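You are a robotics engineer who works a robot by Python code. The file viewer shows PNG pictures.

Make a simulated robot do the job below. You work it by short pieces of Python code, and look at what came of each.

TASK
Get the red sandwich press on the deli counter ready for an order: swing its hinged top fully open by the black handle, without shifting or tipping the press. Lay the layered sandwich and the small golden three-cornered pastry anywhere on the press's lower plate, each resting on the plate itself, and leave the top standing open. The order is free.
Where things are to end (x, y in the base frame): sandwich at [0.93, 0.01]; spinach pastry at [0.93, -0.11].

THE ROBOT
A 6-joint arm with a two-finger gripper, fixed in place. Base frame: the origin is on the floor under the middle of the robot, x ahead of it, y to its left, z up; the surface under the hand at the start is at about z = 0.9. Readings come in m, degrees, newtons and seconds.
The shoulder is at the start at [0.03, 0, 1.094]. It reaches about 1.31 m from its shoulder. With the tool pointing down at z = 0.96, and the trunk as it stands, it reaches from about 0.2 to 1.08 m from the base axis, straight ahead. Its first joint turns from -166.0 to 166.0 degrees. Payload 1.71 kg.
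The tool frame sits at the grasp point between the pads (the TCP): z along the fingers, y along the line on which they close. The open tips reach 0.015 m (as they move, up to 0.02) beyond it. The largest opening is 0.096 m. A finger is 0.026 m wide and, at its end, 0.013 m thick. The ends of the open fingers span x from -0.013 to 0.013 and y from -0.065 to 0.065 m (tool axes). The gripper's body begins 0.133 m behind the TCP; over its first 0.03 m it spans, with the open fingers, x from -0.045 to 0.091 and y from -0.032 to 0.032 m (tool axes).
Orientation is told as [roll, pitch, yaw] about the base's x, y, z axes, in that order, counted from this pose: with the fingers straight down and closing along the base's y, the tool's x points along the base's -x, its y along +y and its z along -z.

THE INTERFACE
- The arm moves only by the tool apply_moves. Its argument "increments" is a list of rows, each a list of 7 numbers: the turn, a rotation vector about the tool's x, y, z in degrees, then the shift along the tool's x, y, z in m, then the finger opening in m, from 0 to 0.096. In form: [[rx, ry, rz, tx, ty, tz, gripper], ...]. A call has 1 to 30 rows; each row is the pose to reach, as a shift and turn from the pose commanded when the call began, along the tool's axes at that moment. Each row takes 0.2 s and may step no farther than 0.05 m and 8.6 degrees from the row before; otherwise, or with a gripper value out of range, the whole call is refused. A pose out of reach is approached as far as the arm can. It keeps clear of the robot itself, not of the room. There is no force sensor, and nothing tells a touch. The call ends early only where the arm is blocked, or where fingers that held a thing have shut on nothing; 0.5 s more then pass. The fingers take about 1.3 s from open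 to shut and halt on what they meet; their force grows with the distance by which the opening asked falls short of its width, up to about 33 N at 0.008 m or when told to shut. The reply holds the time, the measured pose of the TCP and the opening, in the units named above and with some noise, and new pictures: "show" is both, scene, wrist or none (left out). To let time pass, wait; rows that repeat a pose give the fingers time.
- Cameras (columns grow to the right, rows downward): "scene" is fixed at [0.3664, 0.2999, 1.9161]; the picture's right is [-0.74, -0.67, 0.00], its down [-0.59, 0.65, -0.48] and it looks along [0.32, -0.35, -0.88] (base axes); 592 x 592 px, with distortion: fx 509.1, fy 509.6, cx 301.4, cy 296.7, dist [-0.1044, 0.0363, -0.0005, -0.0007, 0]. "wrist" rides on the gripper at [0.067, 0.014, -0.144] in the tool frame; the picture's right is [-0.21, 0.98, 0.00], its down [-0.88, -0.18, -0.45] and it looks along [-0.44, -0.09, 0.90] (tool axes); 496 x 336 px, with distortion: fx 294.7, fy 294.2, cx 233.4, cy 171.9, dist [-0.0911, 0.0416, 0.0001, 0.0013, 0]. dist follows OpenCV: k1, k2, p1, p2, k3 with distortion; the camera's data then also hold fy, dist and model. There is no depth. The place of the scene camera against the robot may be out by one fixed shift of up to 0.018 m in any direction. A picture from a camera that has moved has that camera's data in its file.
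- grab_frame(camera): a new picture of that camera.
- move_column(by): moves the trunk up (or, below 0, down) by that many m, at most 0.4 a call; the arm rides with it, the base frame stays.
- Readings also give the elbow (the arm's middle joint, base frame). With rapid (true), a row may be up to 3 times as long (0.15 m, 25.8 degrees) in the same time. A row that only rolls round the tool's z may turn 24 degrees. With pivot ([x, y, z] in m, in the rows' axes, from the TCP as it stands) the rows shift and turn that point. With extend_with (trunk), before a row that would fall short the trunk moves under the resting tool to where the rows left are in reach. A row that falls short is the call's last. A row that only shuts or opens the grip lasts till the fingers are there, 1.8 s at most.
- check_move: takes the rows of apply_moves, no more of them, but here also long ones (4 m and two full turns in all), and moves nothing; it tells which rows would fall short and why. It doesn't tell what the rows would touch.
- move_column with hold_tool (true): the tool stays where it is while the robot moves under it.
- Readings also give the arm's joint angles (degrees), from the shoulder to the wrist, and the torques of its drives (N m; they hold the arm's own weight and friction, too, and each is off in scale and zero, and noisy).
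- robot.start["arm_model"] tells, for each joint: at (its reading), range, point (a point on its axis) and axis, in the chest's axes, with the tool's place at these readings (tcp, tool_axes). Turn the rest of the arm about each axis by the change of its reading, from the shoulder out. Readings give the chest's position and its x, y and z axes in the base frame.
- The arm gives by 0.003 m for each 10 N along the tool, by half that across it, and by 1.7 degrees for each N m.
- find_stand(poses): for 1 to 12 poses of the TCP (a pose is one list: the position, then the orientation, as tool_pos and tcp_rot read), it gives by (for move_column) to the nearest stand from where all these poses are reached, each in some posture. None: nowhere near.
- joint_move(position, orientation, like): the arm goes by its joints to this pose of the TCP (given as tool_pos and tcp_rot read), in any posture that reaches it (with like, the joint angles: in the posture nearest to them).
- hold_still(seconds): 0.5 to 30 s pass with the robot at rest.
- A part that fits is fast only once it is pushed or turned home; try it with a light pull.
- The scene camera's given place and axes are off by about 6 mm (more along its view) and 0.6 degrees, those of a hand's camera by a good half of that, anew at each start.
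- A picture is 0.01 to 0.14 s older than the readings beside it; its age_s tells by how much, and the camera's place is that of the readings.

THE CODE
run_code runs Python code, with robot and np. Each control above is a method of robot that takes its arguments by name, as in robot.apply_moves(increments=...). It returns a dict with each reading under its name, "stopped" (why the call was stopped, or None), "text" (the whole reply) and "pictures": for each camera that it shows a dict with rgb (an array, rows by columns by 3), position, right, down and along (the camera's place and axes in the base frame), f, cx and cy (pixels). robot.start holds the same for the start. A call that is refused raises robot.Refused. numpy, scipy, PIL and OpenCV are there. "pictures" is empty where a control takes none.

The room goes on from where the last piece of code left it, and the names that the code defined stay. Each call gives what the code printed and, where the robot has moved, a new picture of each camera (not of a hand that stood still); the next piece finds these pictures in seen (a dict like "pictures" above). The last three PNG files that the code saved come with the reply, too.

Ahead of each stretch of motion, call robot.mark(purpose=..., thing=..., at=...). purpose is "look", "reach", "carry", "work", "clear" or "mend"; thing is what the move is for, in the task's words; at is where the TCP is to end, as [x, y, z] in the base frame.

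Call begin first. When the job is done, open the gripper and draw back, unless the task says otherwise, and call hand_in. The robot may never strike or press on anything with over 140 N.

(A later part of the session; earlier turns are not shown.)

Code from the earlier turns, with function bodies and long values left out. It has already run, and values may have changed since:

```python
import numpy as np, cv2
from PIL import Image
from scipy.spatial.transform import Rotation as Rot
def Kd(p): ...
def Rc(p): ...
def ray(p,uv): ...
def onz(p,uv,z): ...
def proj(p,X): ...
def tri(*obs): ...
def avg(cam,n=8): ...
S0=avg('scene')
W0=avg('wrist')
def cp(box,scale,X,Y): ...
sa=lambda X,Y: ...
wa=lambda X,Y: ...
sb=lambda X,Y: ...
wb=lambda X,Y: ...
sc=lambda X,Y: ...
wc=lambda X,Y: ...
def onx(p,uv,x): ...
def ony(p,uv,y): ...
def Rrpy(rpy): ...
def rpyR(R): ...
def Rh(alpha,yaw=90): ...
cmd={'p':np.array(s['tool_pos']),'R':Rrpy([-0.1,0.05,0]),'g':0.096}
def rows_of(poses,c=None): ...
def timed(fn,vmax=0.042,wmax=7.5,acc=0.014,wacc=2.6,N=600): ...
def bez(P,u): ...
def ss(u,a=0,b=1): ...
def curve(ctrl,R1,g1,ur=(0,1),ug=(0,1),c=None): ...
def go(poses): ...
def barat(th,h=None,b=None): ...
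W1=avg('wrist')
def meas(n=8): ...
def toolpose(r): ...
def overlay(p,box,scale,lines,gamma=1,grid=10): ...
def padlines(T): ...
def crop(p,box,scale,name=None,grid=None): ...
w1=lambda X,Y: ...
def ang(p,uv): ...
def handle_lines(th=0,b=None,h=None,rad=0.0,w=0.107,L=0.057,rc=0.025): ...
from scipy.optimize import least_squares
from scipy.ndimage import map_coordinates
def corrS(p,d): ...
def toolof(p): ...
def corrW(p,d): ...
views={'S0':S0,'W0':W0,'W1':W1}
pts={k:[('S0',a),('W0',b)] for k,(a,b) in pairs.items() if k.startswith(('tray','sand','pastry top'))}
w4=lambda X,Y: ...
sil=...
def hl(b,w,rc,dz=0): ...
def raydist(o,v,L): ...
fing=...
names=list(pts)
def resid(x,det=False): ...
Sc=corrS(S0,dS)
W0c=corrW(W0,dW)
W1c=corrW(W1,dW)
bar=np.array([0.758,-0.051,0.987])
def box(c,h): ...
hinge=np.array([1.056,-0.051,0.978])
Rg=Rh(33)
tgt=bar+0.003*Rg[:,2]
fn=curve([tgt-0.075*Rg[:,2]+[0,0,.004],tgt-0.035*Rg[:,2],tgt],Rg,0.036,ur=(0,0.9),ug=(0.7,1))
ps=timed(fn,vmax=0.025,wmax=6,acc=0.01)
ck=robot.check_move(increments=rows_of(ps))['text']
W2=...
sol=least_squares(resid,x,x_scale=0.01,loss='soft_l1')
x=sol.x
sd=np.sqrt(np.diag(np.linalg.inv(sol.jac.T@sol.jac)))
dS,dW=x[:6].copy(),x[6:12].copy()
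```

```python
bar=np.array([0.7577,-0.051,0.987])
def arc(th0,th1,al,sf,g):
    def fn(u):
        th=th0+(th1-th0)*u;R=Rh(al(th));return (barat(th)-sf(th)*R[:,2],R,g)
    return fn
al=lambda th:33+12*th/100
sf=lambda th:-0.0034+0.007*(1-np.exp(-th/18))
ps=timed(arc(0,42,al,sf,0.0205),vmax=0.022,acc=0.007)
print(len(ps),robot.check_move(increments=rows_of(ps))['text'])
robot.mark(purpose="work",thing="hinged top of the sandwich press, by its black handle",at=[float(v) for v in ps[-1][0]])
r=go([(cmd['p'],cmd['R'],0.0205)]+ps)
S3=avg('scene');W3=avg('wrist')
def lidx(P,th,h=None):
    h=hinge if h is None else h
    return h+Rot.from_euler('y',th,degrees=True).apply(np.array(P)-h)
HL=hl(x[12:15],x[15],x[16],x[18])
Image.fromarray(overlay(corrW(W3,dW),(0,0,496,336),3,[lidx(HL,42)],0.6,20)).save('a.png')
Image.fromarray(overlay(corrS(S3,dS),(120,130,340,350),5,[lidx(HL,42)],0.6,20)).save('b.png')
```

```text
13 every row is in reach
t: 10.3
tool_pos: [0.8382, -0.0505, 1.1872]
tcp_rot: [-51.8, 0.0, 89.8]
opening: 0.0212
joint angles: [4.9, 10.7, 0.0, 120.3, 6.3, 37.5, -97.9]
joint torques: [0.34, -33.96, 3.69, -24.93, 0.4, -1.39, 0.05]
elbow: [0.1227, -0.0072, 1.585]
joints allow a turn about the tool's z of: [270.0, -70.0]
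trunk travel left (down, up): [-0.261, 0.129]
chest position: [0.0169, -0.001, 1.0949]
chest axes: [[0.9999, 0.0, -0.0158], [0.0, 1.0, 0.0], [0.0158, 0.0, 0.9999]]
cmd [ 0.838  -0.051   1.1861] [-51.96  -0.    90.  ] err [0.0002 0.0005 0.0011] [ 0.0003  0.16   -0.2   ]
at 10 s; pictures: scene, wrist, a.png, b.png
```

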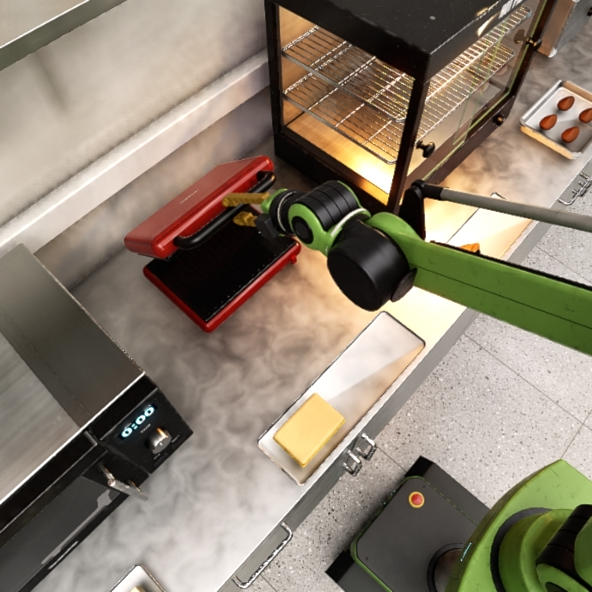

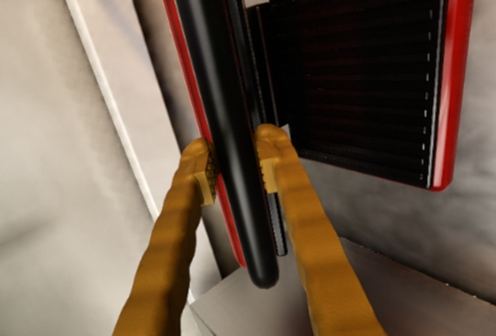

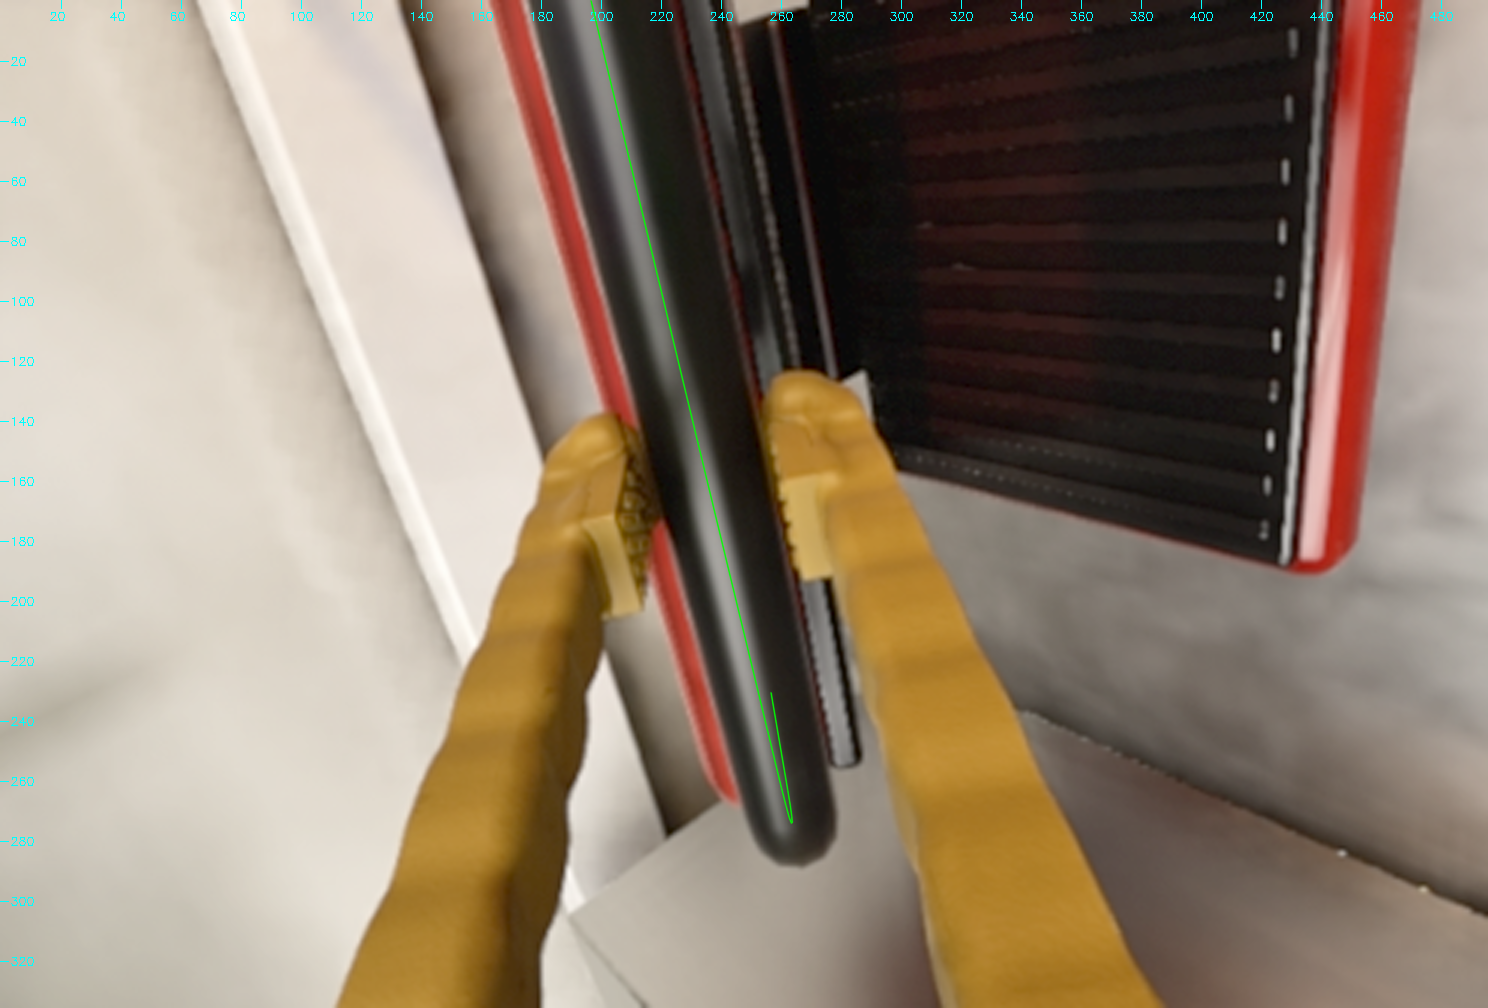

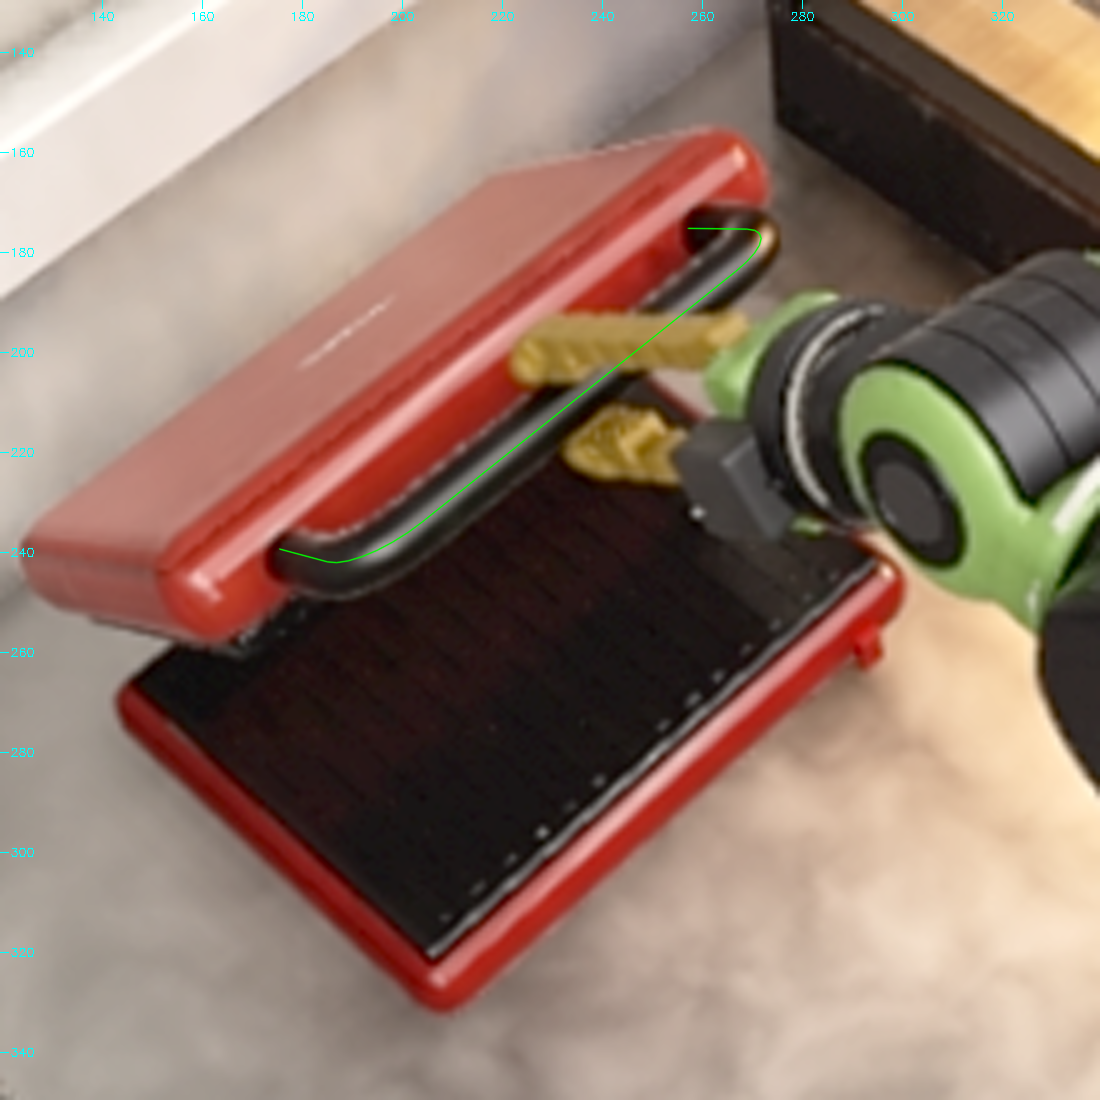

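```python
b0=x[12:15].copy(); logo0=np.array([x[19+3*names.index(n):22+3*names.index(n)] for n in('logoR','logoL')])
def fitbar(W,silpts,th):
    Wc=corrW(W,dW);L=Rot.from_euler('y',th,degrees=True).apply(HL-b0);rs=[ray(Wc,u) for u in silpts]
    g=lidx(b0,th)
    so=least_squares(lambda q:[raydist(o,v,L+[q[0],b0[1],q[1]])-0.0101 for o,v in rs],g[[0,2]],x_scale=.01,gtol=1e-14)
    b=np.array([so.x[0],b0[1],so.x[1]]);tp,Rt=toolof(W)
    print('bar',b,'in tool',Rt.T@(b-tp),'radius',np.linalg.norm((b-hinge)[[0,2]]),'ang',np.degrees(np.arctan2(b[2]-hinge[2],hinge[0]-b[0])),so.fun);return b
b2=fitbar(W2,[w1(512,0),w1(598,300),w1(712,750),w1(672,0),w1(735,300),w1(827,750),w1(770,901)],0)
b3=fitbar(W3,[w1(524,0),w1(610,300),w1(726,750),w1(677,0),w1(740,300),w1(829,750),w1(795,866)],42)
Sc=corrS(S0,dS);W3c=corrW(W3,dW);s3=lambda X,Y:cp((120,130),5,X,Y)
print(proj(Sc,lidx(logo0,41.7)),s3(392,294),s3(299,369))
print('plate corner',tri((Sc,s3(432,953)),(W3c,w1(1283,560))),tri((Sc,s3(446,917)),(W3c,w1(1263,530))),tri((Sc,s3(478,889)),(W3c,w1(1267,485))),tri((Sc,s3(542,832)),(W3c,w1(1273,390))))
print([onz(Sc,s3(*u),0.958) for u in[(432,960),(135,688),(876,558)]])
print('splash',[ (ang(W3c,w1(*u))) for u in[(398,0),(665,830),(225,0),(197,0)]],W3c['position'],onz(W3c,w1(665,830),0.9))
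W2c=corrW(W2,dW);print([ (ang(W2c,w1(*u))) for u in[(0,215),(362,890),(275,975),(262,980)]],W2c['position'])
```

```text
bar [ 0.7589 -0.0527  0.9876] in tool [ 0.0012  0.0014 -0.0024] radius 0.2972780333364667 ang 1.8428581930976762 [ 0.0002  0.0001  0.0022  0.001   0.0008  0.0005 -0.0005]
bar [ 0.8396 -0.0527  1.1838] in tool [0.003  0.0021 0.0037] radius 0.298614141351182 ang 43.56008775711818 [ 0.001  -0.      0.001   0.0007  0.0008  0.0003 -0.0004]
[[198.9799 190.1492]
 [181.6331 203.1459]] (197.9, 188.3) (179.3, 203.3)
plate corner (array([0.8266, 0.0818, 0.956 ]), [0.00010846637716571653, 0.00010846637716577997]) (array([0.8322, 0.0678, 0.9613]), [2.272124809556364e-05, 2.2721248095602396e-05]) (array([0.8323, 0.0497, 0.9607]), [0.0001316016341416703, 0.00013160163414166666]) (array([0.8319, 0.0131, 0.9617]), [0.00011104888957766004, 0.00011104888957769009])
[array([0.8233, 0.0844, 0.958 ]), array([1.019 , 0.0845, 0.958 ]), array([ 0.8265, -0.1869,  0.958 ])]
splash [np.float64(22.323294734328282), np.float64(22.192772659534533), np.float64(13.618004496507325), np.float64(12.293788697784878)] [ 0.7166 -0.1164  1.2648] [1.6109 0.8154 0.9   ]
[np.float64(-5.776701470988317), np.float64(-6.269772055781764), np.float64(-13.903356758087936), np.float64(-14.713073743718175)] [ 0.6339 -0.1185  1.0531]
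at 10 s; pictures: none, as the robot has not moved
```

```python
W1c=corrW(W1,dW);W0c=corrW(W0,dW)
import matplotlib;matplotlib.use('Agg');import matplotlib.pyplot as plt
fig,axs=plt.subplots(5,1,figsize=(14,13))
for ax,(n,p,ys) in zip(axs,[('S',Sc,(-0.33,-0.25)),('W0',W0c,(-0.3,-0.25)),('W1',W1c,(0.1,0.2)),('W2',W2c,(0.0,0.15)),('W3',W3c,(-0.12,-0.05))]):
    zs=np.linspace(0.88,1.3,421);prof=[]
    for y in np.linspace(*ys,15):
        uv=proj(p,np.c_[np.full_like(zs,1.11),np.full_like(zs,y),zs]);prof.append(map_coordinates(p['rgb'].mean(2),[uv[:,1],uv[:,0]],order=1,cval=np.nan))
    ax.plot(zs,np.nanmean(prof,0));ax.set_title(n+str(p['position']));ax.set_xticks(np.arange(.88,1.3,.02));ax.set_xlim(.88,1.3);ax.grid()
plt.tight_layout();plt.savefig('a.png',dpi=90)
crop(S0,(0,0,300,320),4,'b.png',20)
print(onz(Sc,(73,288),0.9),onz(Sc,(260,141),0.9),onz(W0c,(255,294),0.9))
```

```text
Traceback (most recent call last):
  File "code15", line 3, in <module>
    import matplotlib;matplotlib.use('Agg');import matplotlib.pyplot as plt
    ^^^^^^^^^^^^^^^^^
ModuleNotFoundError: No module named 'matplotlib'
at 10 s; pictures: none, as the robot has not moved
```

```python
def rectx(p,X,ys=(0.4,-0.4),zs=(1.45,0.85),res=0.001):
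    Y,Z=np.meshgrid(np.arange(ys[0],ys[1],-res*3),np.arange(zs[0],zs[1],-res*0.6))
    P=np.c_[np.full(Y.size,X),Y.ravel(),Z.ravel()];uv=proj(p,P).astype(np.float32)
    im=cv2.remap(p['rgb'],uv[:,0].reshape(Y.shape),uv[:,1].reshape(Y.shape),cv2.INTER_LINEAR)
    for z in np.arange(.9,1.45,.05):
        k=int((zs[0]-z)/res/.6);cv2.line(im,(0,k),(12,k),(0,255,0),1);cv2.putText(im,'%.2f'%z,(14,k+4),0,.4,(0,255,0),1)
    return im
Image.fromarray(np.hstack([rectx(p,1.11) for p in(Sc,W0c,W1c,W2c,W3c)])).save('a.png')
crop(S0,(0,0,300,320),4,'b.png',20)
print(onz(Sc,(73,288),0.9),onz(Sc,(260,141),0.9),onz(W0c,(255,294),0.9))
```

```text
[1.1419 0.2244 0.9   ] [ 1.1528 -0.3966  0.9   ] [ 1.1515 -0.3003  0.9   ]
at 10 s; pictures: a.png, b.png
```

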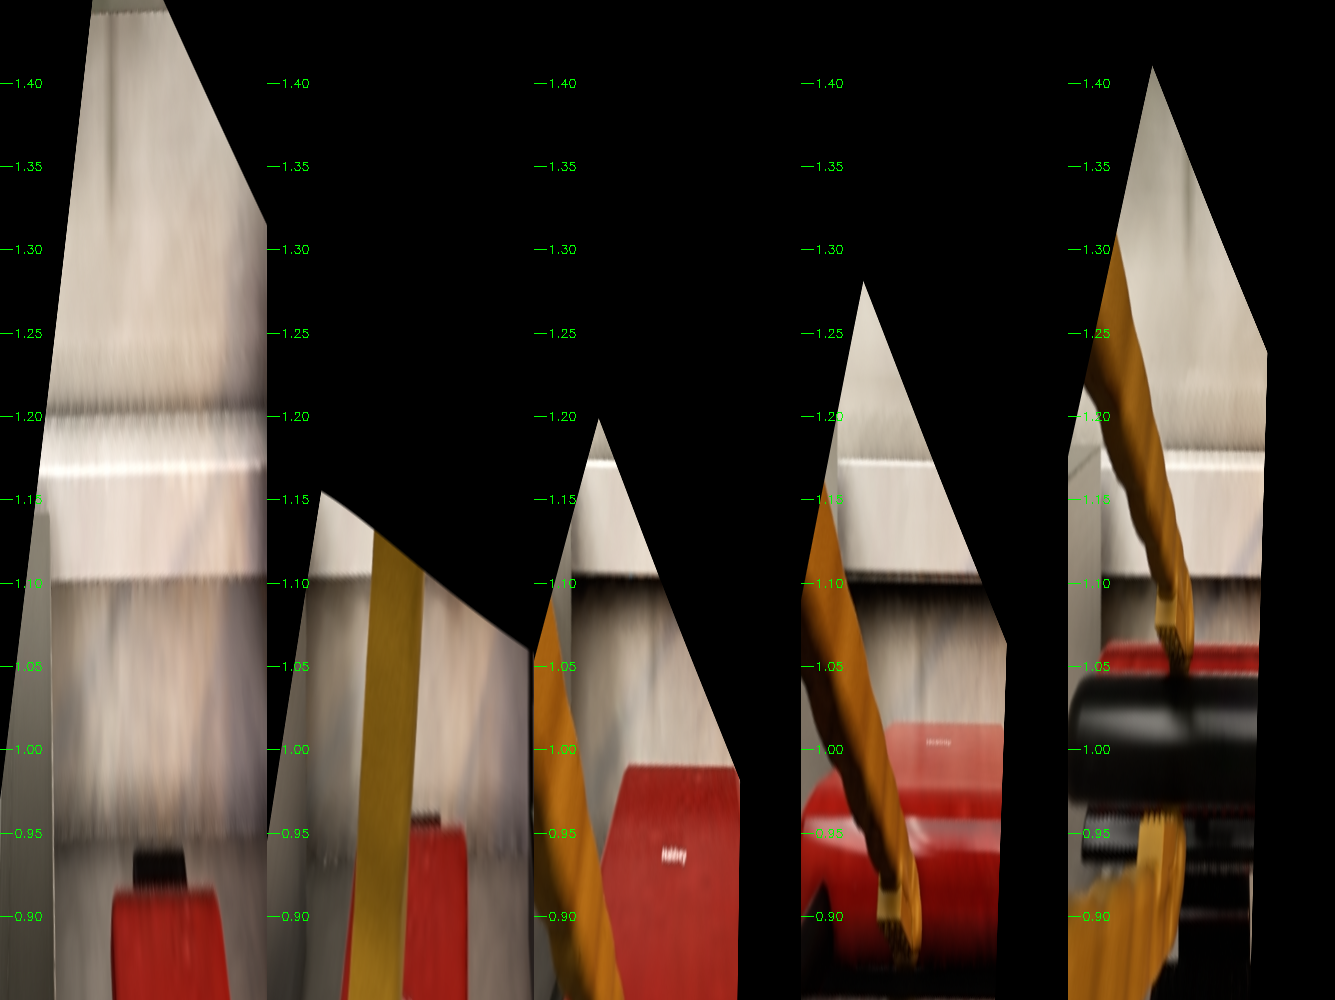

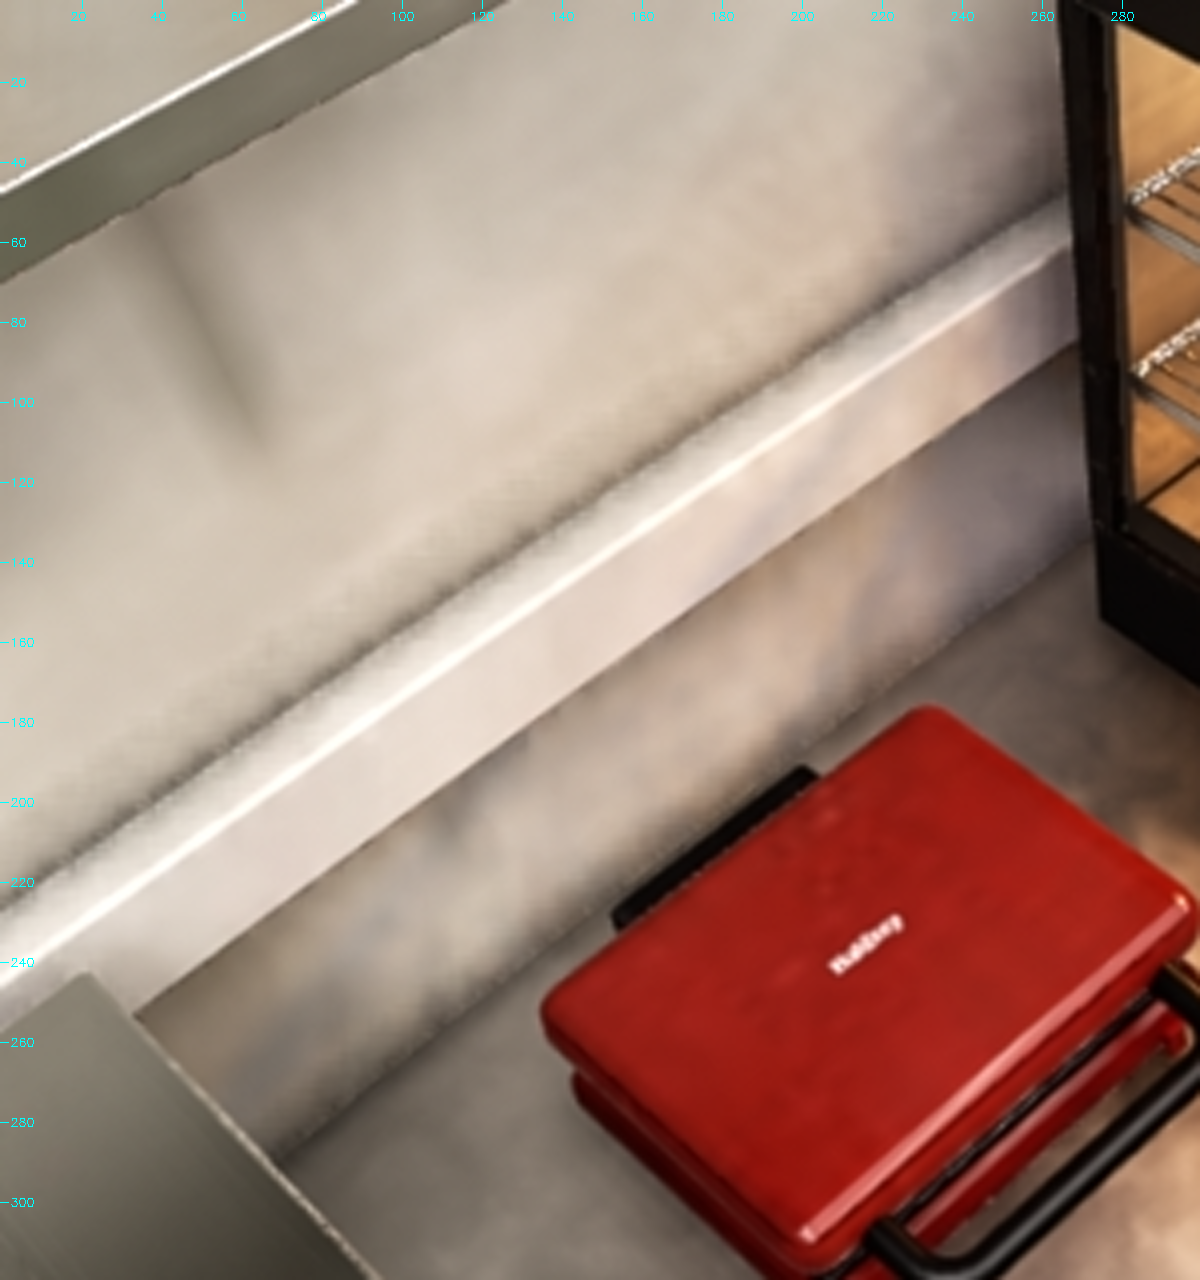

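```python
s42=sf(42)
al2=lambda th:al(42)+(48-al(42))*(th-42)/48
sf2=lambda th:s42-0.004*(th-42)/48
ps=timed(arc(42,88,al2,sf2,0.0205),vmax=0.024,acc=0.007)
ck=robot.check_move(increments=rows_of(ps))['text'];print(len(ps),ck)
if ck.startswith('every'):
    robot.mark(purpose="work",thing="hinged top of the sandwich press, by its black handle",at=[float(v) for v in ps[-1][0]])
    r=go(ps)
    S4=avg('scene');W4=avg('wrist')
    Image.fromarray(overlay(corrW(W4,dW),(0,0,496,336),3,[lidx(HL,88)],0.6,20)).save('a.png')
    Image.fromarray(overlay(corrS(S4,dS),(50,70,330,350),4,[lidx(HL,88)],0.6,20)).save('b.png')
```

```text
14 every row is in reach
t: 13.5
tool_pos: [1.0564, -0.051, 1.2767]
tcp_rot: [-42.4, -0.2, 89.9]
opening: 0.0207
joint angles: [3.5, 33.3, 0.0, 94.3, 3.3, 46.8, -94.6]
joint torques: [1.77, -54.33, 3.43, -25.11, 0.06, -0.45, 0.02]
elbow: [0.305, -0.0169, 1.5132]
joints allow a turn about the tool's z of: [260.0, -70.0]
trunk travel left (down, up): [-0.261, 0.129]
chest position: [0.0171, -0.001, 1.095]
chest axes: [[0.9999, 0.0, -0.016], [0.0, 1.0, 0.0], [0.016, 0.0, 0.9999]]
cmd [ 1.0552 -0.051   1.2758] [-42.415   0.     90.   ] err [0.0012 0.     0.0009] [ 0.2     0.0148 -0.1   ]
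at 14 s; pictures: scene, wrist, a.png, b.png
```

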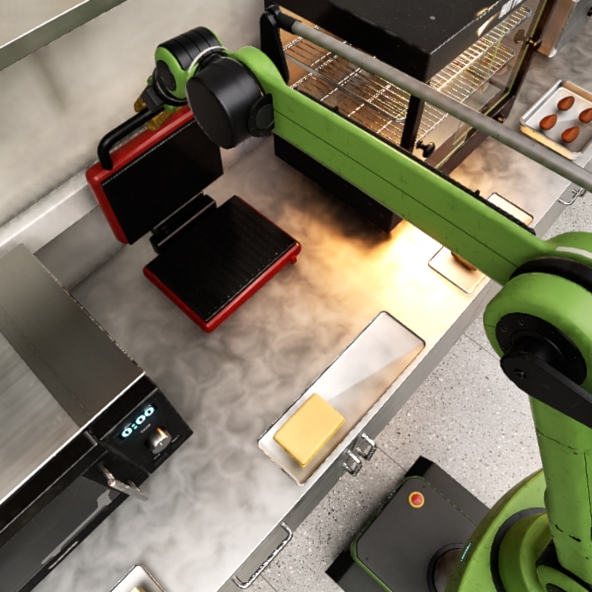

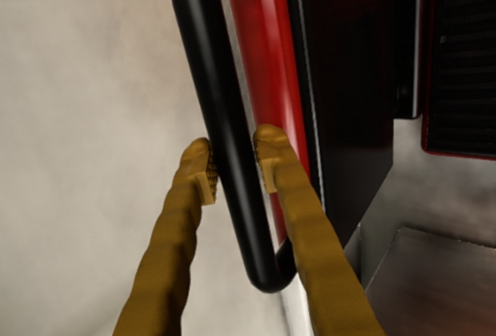

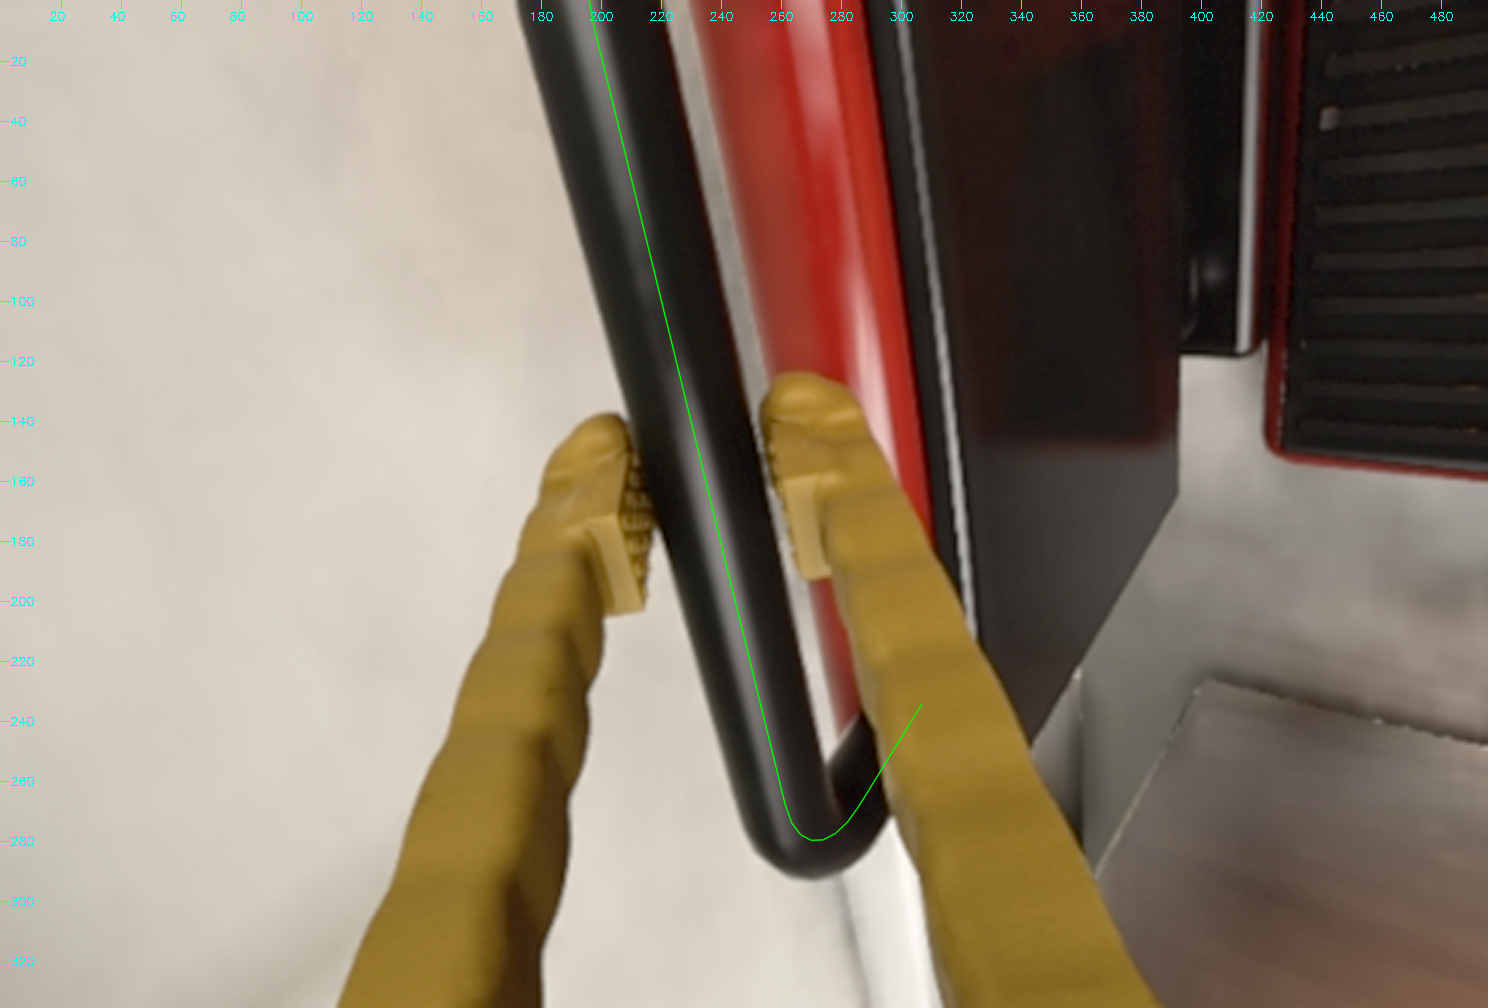

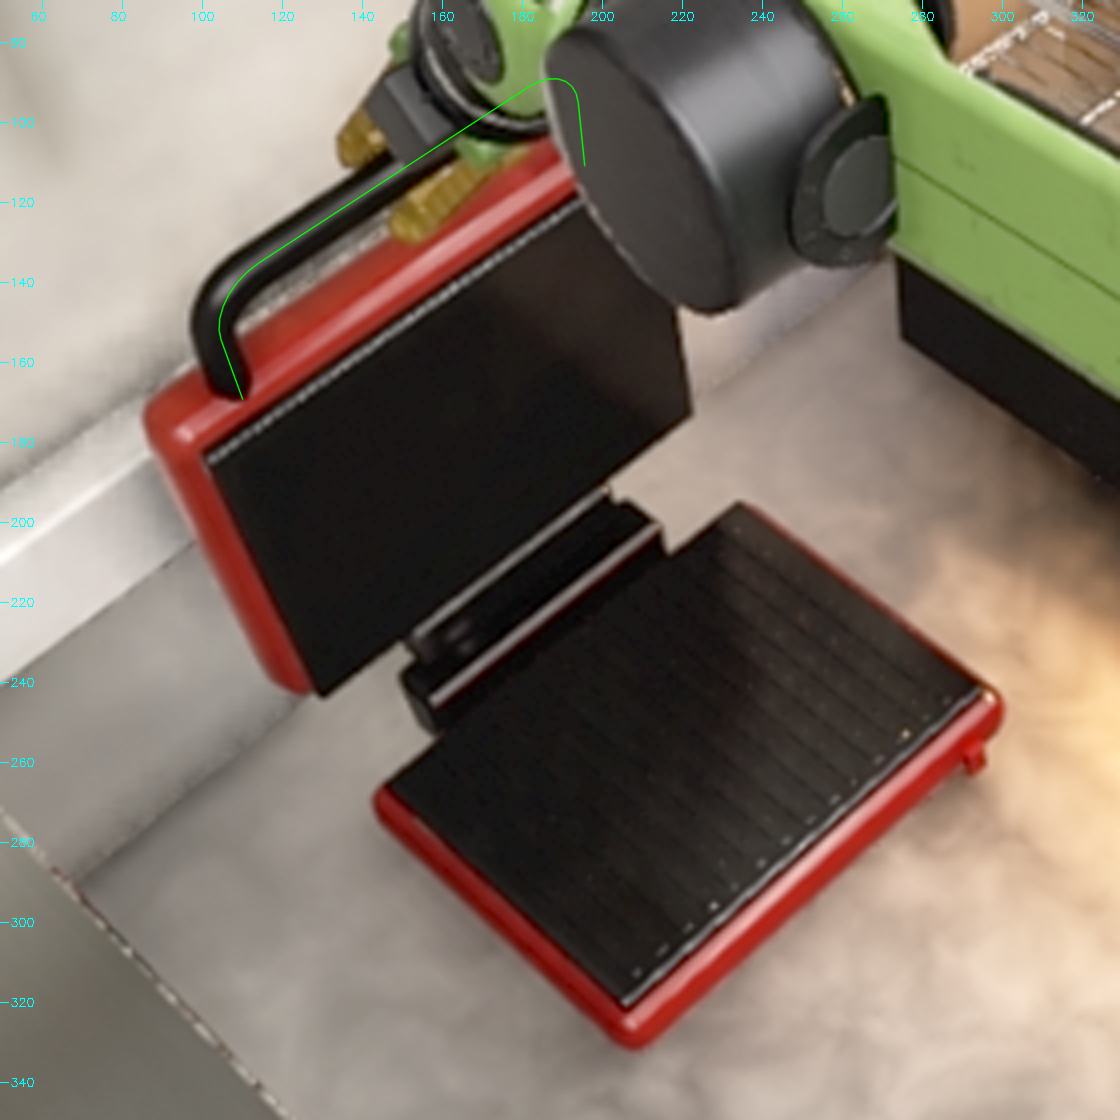

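```python
b4=fitbar(W4,[w1(517,0),w1(602,300),w1(723,750),w1(665,0),w1(731,300),w1(816,700),w1(812,880)],88)
def ease(th0,th1,g0,g1,R):
    def fn(u):
        th=th0+(th1-th0)*u;g=g0+(g1-g0)*u
        return (barat(th)-sf2(88)*R[:,2]+R[:,1]*(g-0.0205)/2,R,g)
    return fn
print(cmd['R'][:,1])
ps=[ease(88,95,0.0205,0.040,cmd['R'])(u) for u in (0.17,0.38,0.61,0.83,1)]
robot.mark(purpose="work",thing="hinged top of the sandwich press, by its black handle",at=[float(v) for v in ps[-1][0]])
r=go(ps)
S5=avg('scene');W5=avg('wrist')
Image.fromarray(overlay(corrW(W5,dW),(0,0,496,336),3,[lidx(HL,95)],0.6,20)).save('a.png')
Image.fromarray(overlay(corrS(S5,dS),(50,70,330,350),4,[lidx(HL,95)],0.6,20)).save('b.png')
```

```text
bar [ 1.0558 -0.0527  1.275 ] in tool [0.0019 0.0012 0.0012] radius 0.2969552200346278 ang 89.96467273457596 [ 0.0007 -0.0002  0.0004  0.0001  0.0004  0.0005 -0.0002]
[-0.7383  0.     -0.6745]
t: 15.0
tool_pos: [1.084, -0.0513, 1.2669]
tcp_rot: [-42.3, 0.2, 89.8]
opening: 0.0404
joint angles: [3.3, 37.3, 0.0, 92.9, 2.8, 46.8, -94.4]
joint torques: [1.48, -55.6, 3.48, -25.8, -0.03, -0.67, 0.11]
elbow: [0.3315, -0.0169, 1.4917]
joints allow a turn about the tool's z of: [260.0, -70.0]
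trunk travel left (down, up): [-0.261, 0.129]
chest position: [0.0168, -0.001, 1.095]
chest axes: [[0.9999, 0.0, -0.0157], [0.0, 1.0, 0.0], [0.0157, 0.0, 0.9999]]
cmd [ 1.0844 -0.051   1.2671] [-42.415   0.     90.   ] err [-0.0004 -0.0003 -0.0002] [-0.1998  0.1153 -0.2002]
at 15 s; pictures: scene, wrist, a.png, b.png
```

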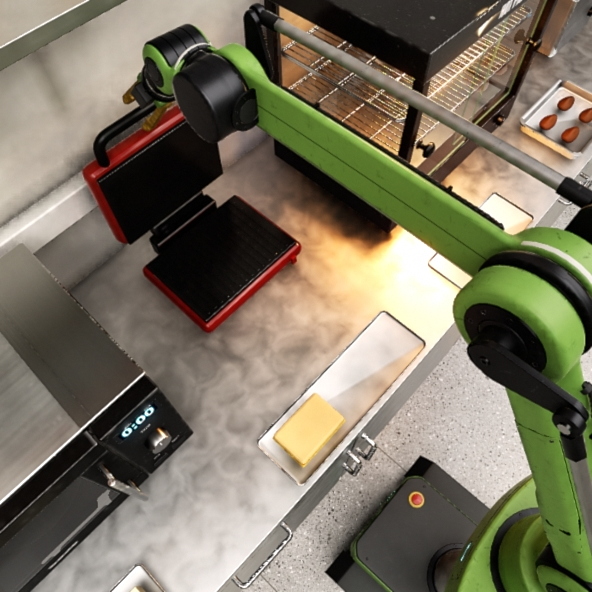

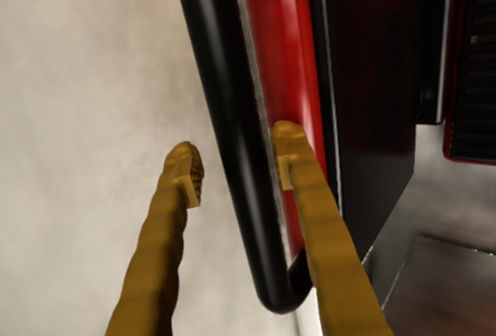

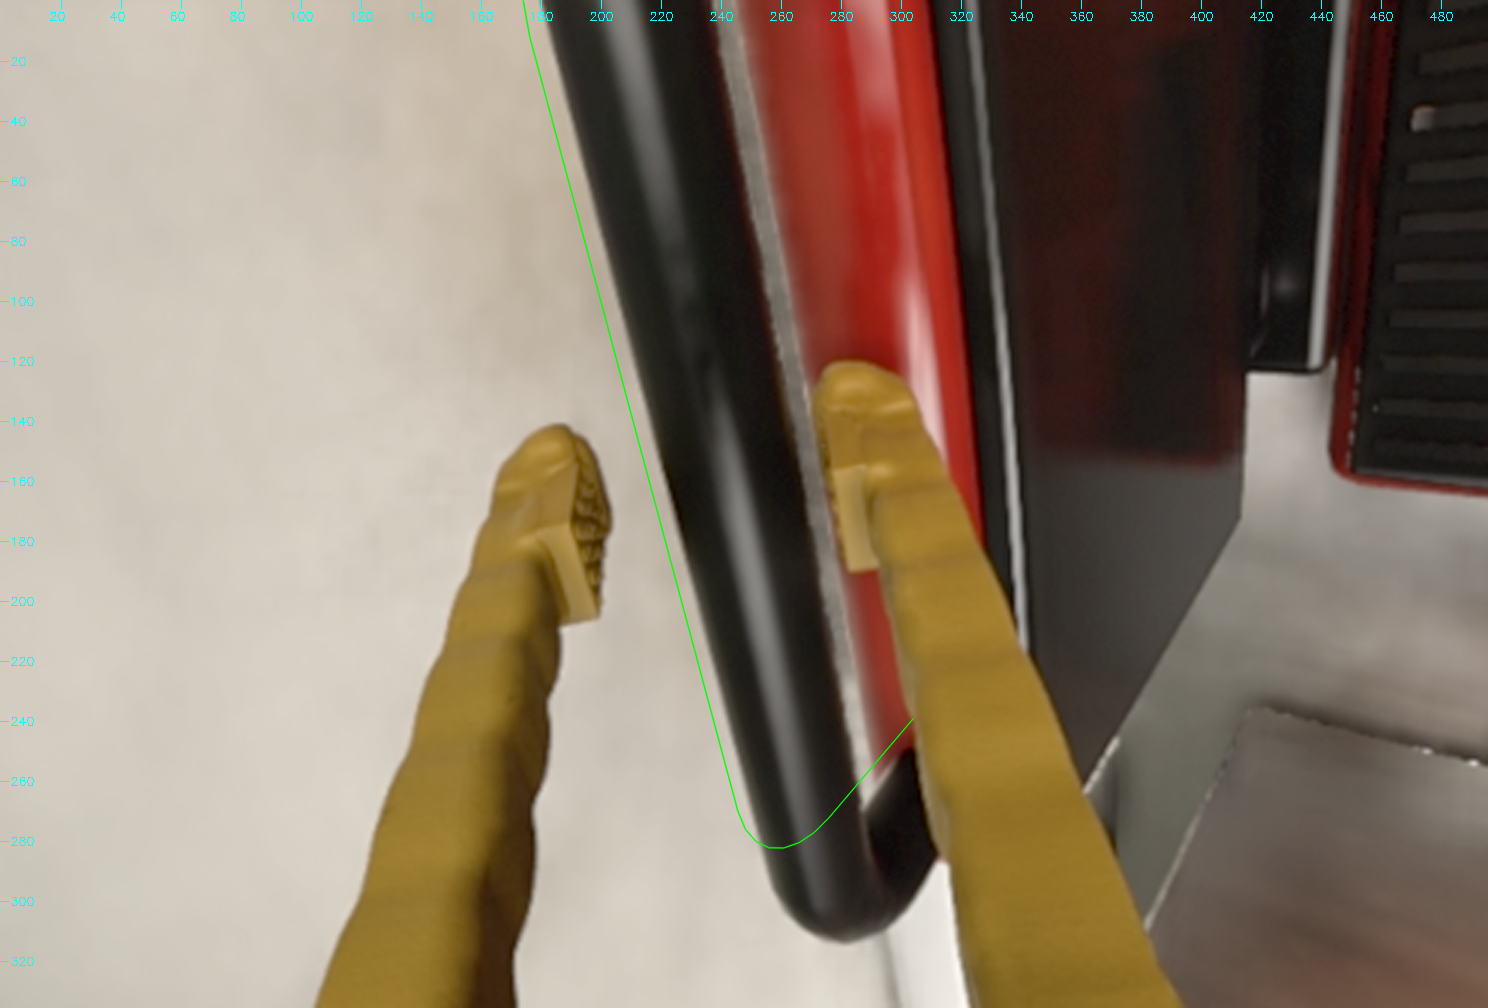

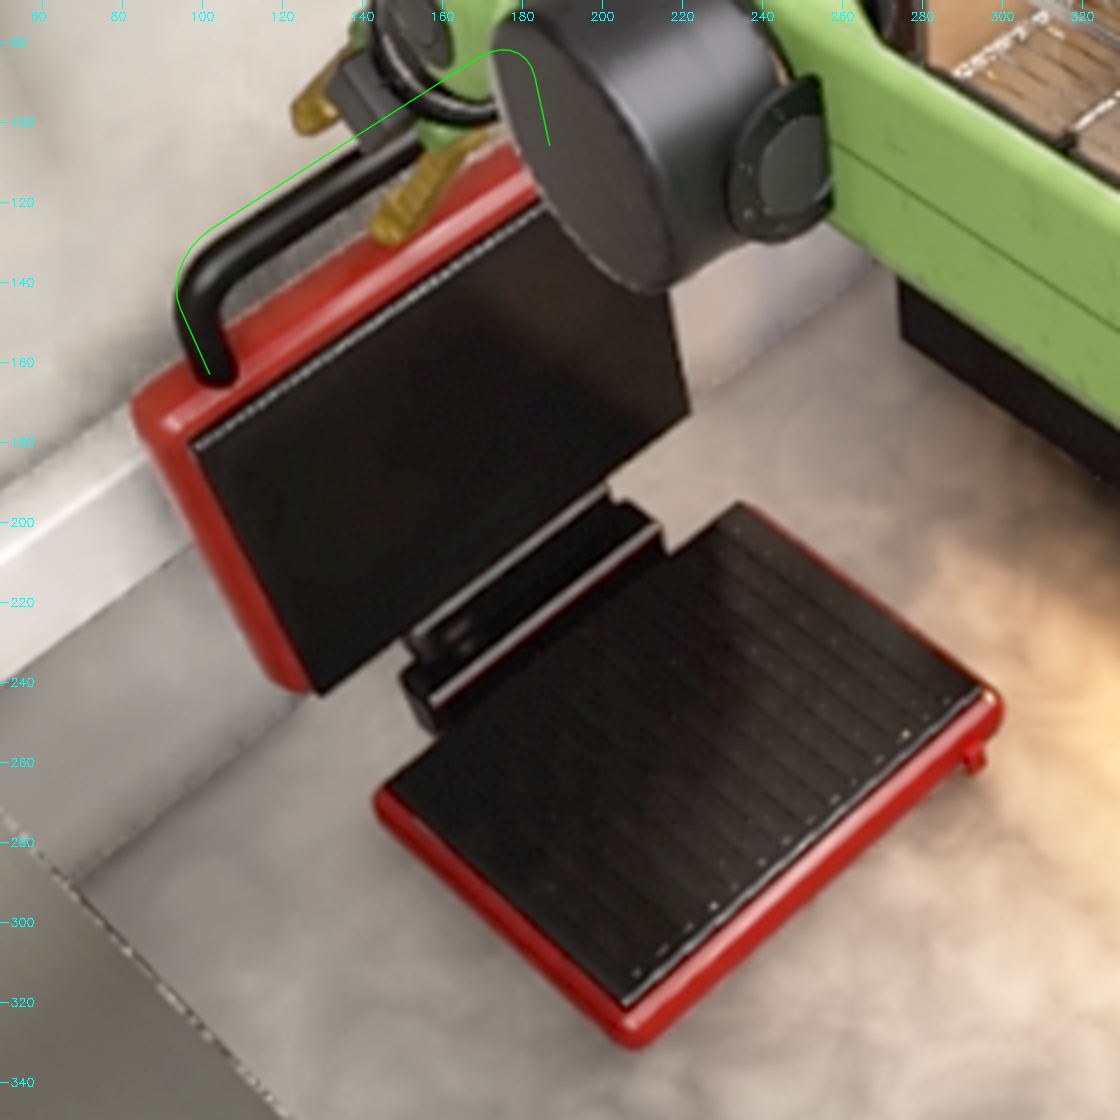

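```python
b5=fitbar(W5,[w1(541,0),w1(624,300),w1(742,750),w1(714,0),w1(770,300),w1(845,700),w1(845,942)],91)
W4c=corrW(W4,dW);W5c=corrW(W5,dW)
W5b=avg('wrist');print(np.abs(W5b['rgb'].astype(float)-W5['rgb']).max(), robot.grab_frame(camera='wrist')['text'])
rail=lambda X,Z:[[X,y,Z] for y in np.linspace(-.1,.26,20)]
a=overlay(W5c,(260,220,400,336),6,[rail(1.11,1.172),rail(1.145,1.173),rail(1.11,1.105)],1,10)
b=overlay(W4c,(250,220,390,336),6,[rail(1.11,1.172),rail(1.145,1.173),rail(1.11,1.105)],1,10)
Image.fromarray(np.hstack([a,b])).save('a.png')
a=crop(W3,(180,110,300,220),5);b=crop(W4,(180,110,300,220),5);c=crop(W5,(180,110,300,220),5)
Image.fromarray((255*(np.hstack([a,b,c])/255.)**.6).astype(np.uint8)).save('b.png')
s4=lambda X,Y:cp((50,70),4,X,Y)
print('upper plate lower-left corner',tri((Sc,s4(320,697)),(W5c,w1(1241,518))),tri((Sc,s4(321,699)),(W4c,w1(1179,493))))
print([ony(Sc,s4(*u),0.084) for u in[(320,697),(190,442),(321,699),(202,453)]])
```

```text
bar [ 1.0686 -0.0527  1.2751] in tool [ 0.0024  0.007  -0.0161] radius 0.29736342329783755 ang 92.42256894790376 [ 0.001   0.0001 -0.0003  0.0003  0.0001  0.0003 -0.0002]
2.0 taken
upper plate lower-left corner (array([1.0583, 0.0833, 1.008 ]), [9.66022059122464e-05, 9.660220591227906e-05]) (array([1.0571, 0.0833, 1.0069]), [0.000596908212928027, 0.00059690821292829])
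[array([1.0561, 0.084 , 1.0109]), array([1.0623, 0.084 , 1.2064]), array([1.0561, 0.084 , 1.009 ]), array([1.0532, 0.084 , 1.2058])]
at 15 s; pictures: a.png, b.png
```

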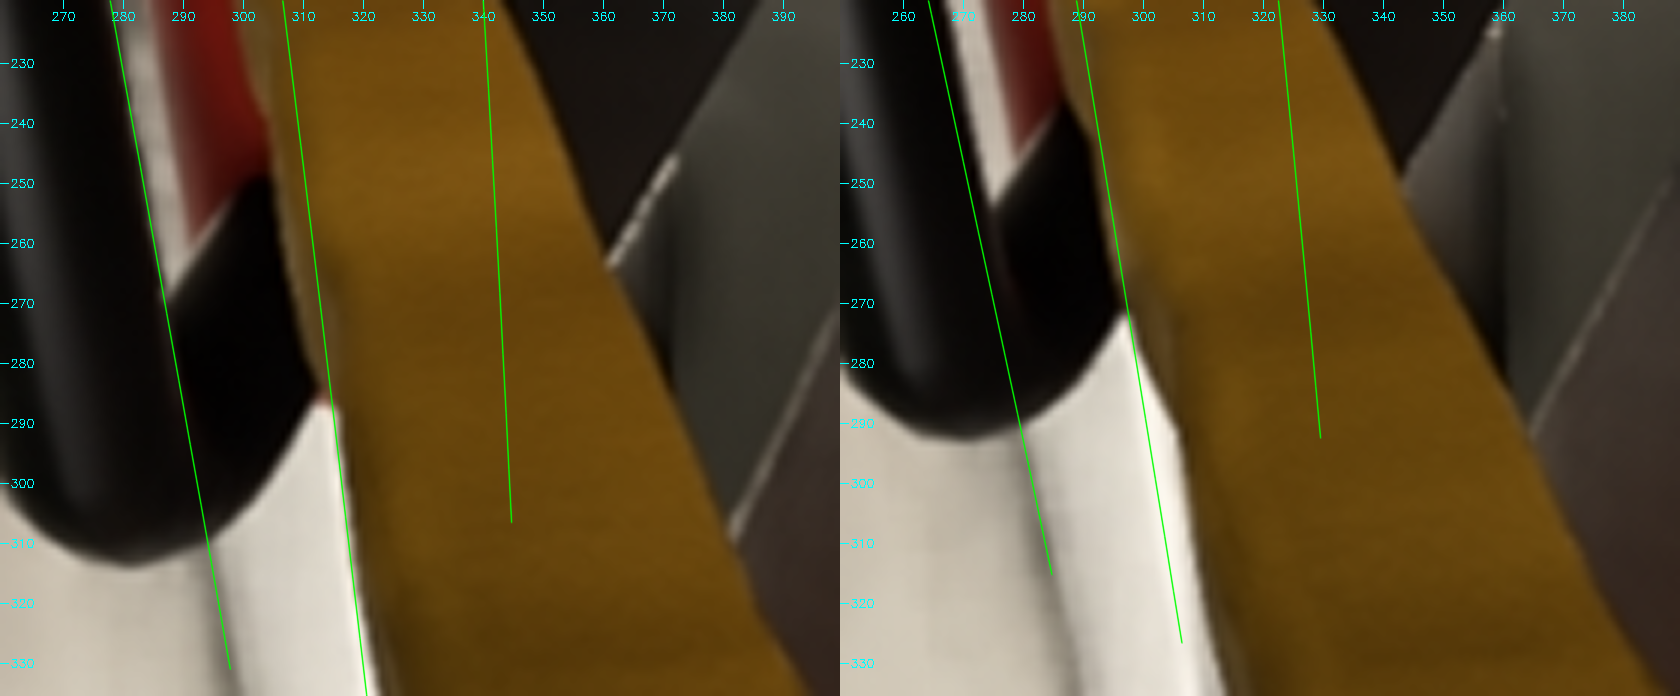

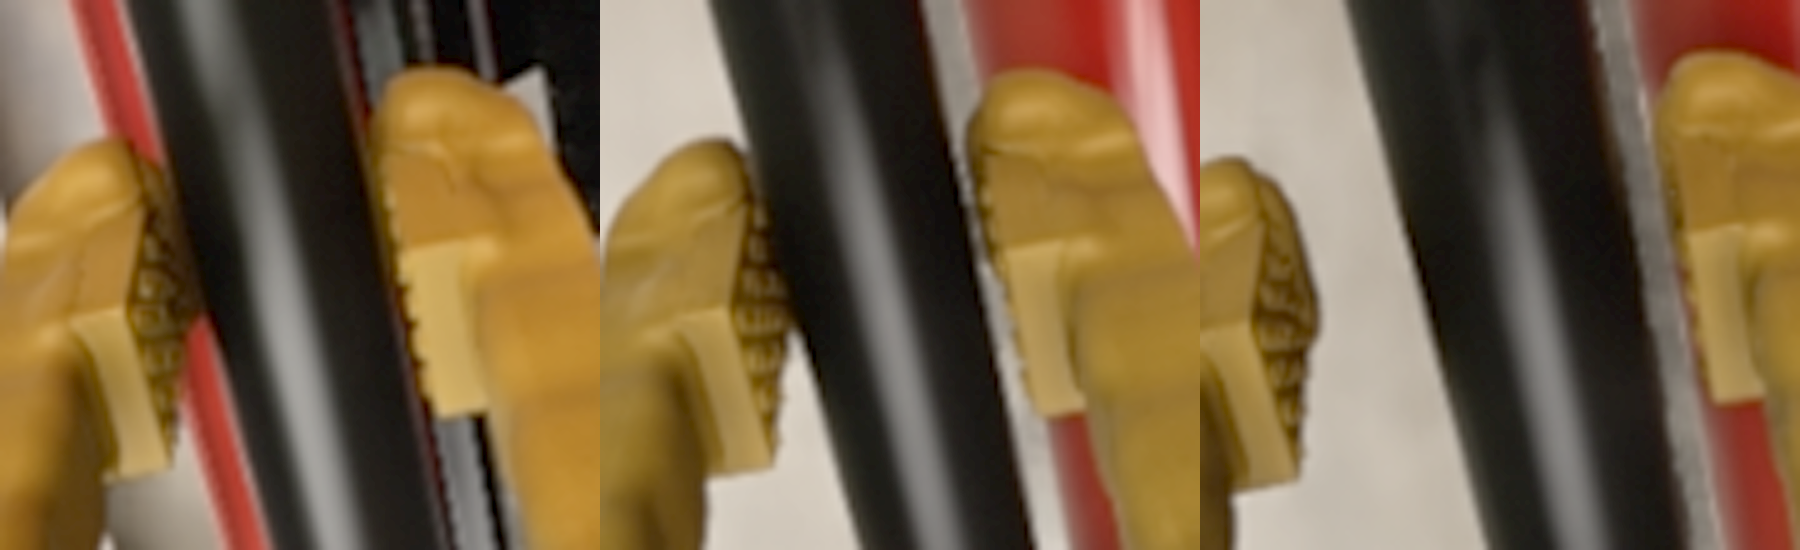

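```python
R=cmd['R'];p0=cmd['p']-0.008*R[:,2]
ps=[(p0+[d,0,0],R,0.040) for d in(0.003,0.006,0.008)]
robot.mark(purpose="work",thing="hinged top of the sandwich press, by its black handle",at=[float(v) for v in ps[-1][0]])
r=go(ps)
S6=avg('scene');W6=avg('wrist')
def shift(A,B,box):
    x0,y0,x1,y1=box;a=A['rgb'][y0:y1,x0:x1].mean(2).astype(np.float32);b=B['rgb'][y0:y1,x0:x1].mean(2).astype(np.float32)
    c,M=cv2.findTransformECC(a,b,np.eye(2,3,dtype=np.float32),cv2.MOTION_TRANSLATION,(3,100,1e-6),None,3);return M[:,2].round(2),round(c,3)
for n,A,B in(('4-5',S4,S5),('5-6',S5,S6)):
    print(n,'handle',shift(A,B,(85,120,125,160)),'lid',shift(A,B,(78,160,110,190)),'base',shift(A,B,(190,305,230,340)))
print('base since start',shift(S0,S6,(190,323,222,340)))
a=crop(W5,(180,110,300,220),5);b=crop(W6,(180,110,300,220),5)
Image.fromarray((255*(np.hstack([a,b])/255.)**.6).astype(np.uint8)).save('b.png')
print(toolof(W5)[0],toolof(W6)[0])
```

```text
t: 15.7
tool_pos: [1.0864, -0.0506, 1.2726]
tcp_rot: [-42.3, 0.2, 89.8]
opening: 0.0412
joint angles: [3.3, 37.5, 0.0, 92.1, 2.8, 46.8, -94.4]
joint torques: [1.44, -54.47, 3.45, -28.36, -0.02, -1.8, 0.12]
elbow: [0.333, -0.0188, 1.4903]
joints allow a turn about the tool's z of: [260.0, -70.0]
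trunk travel left (down, up): [-0.261, 0.129]
chest position: [0.0168, -0.001, 1.0949]
chest axes: [[0.9999, 0.0, -0.0157], [0.0, 1.0, 0.0], [0.0157, 0.0, 0.9999]]
cmd [ 1.087 -0.051  1.273] [-42.415   0.     90.   ] err [-0.0006  0.0004 -0.0004] [-0.1998  0.1153 -0.2002]
4-5 handle (array([-4.1 , -3.62], dtype=float32), 0.988) lid (array([-2.74, -2.58], dtype=float32), 0.943) base (array([ 0.03, -0.02], dtype=float32), 1.0)
5-6 handle (array([-0.02, -0.  ], dtype=float32), 1.0) lid (array([-0.02,  0.  ], dtype=float32), 1.0) base (array([ 0., -0.], dtype=float32), 1.0)
base since start (array([-0.27, -0.2 ], dtype=float32), 0.898)
[ 1.0847 -0.0503  1.268 ] [ 1.0865 -0.0507  1.2718]
at 16 s; pictures: scene, wrist, b.png
```

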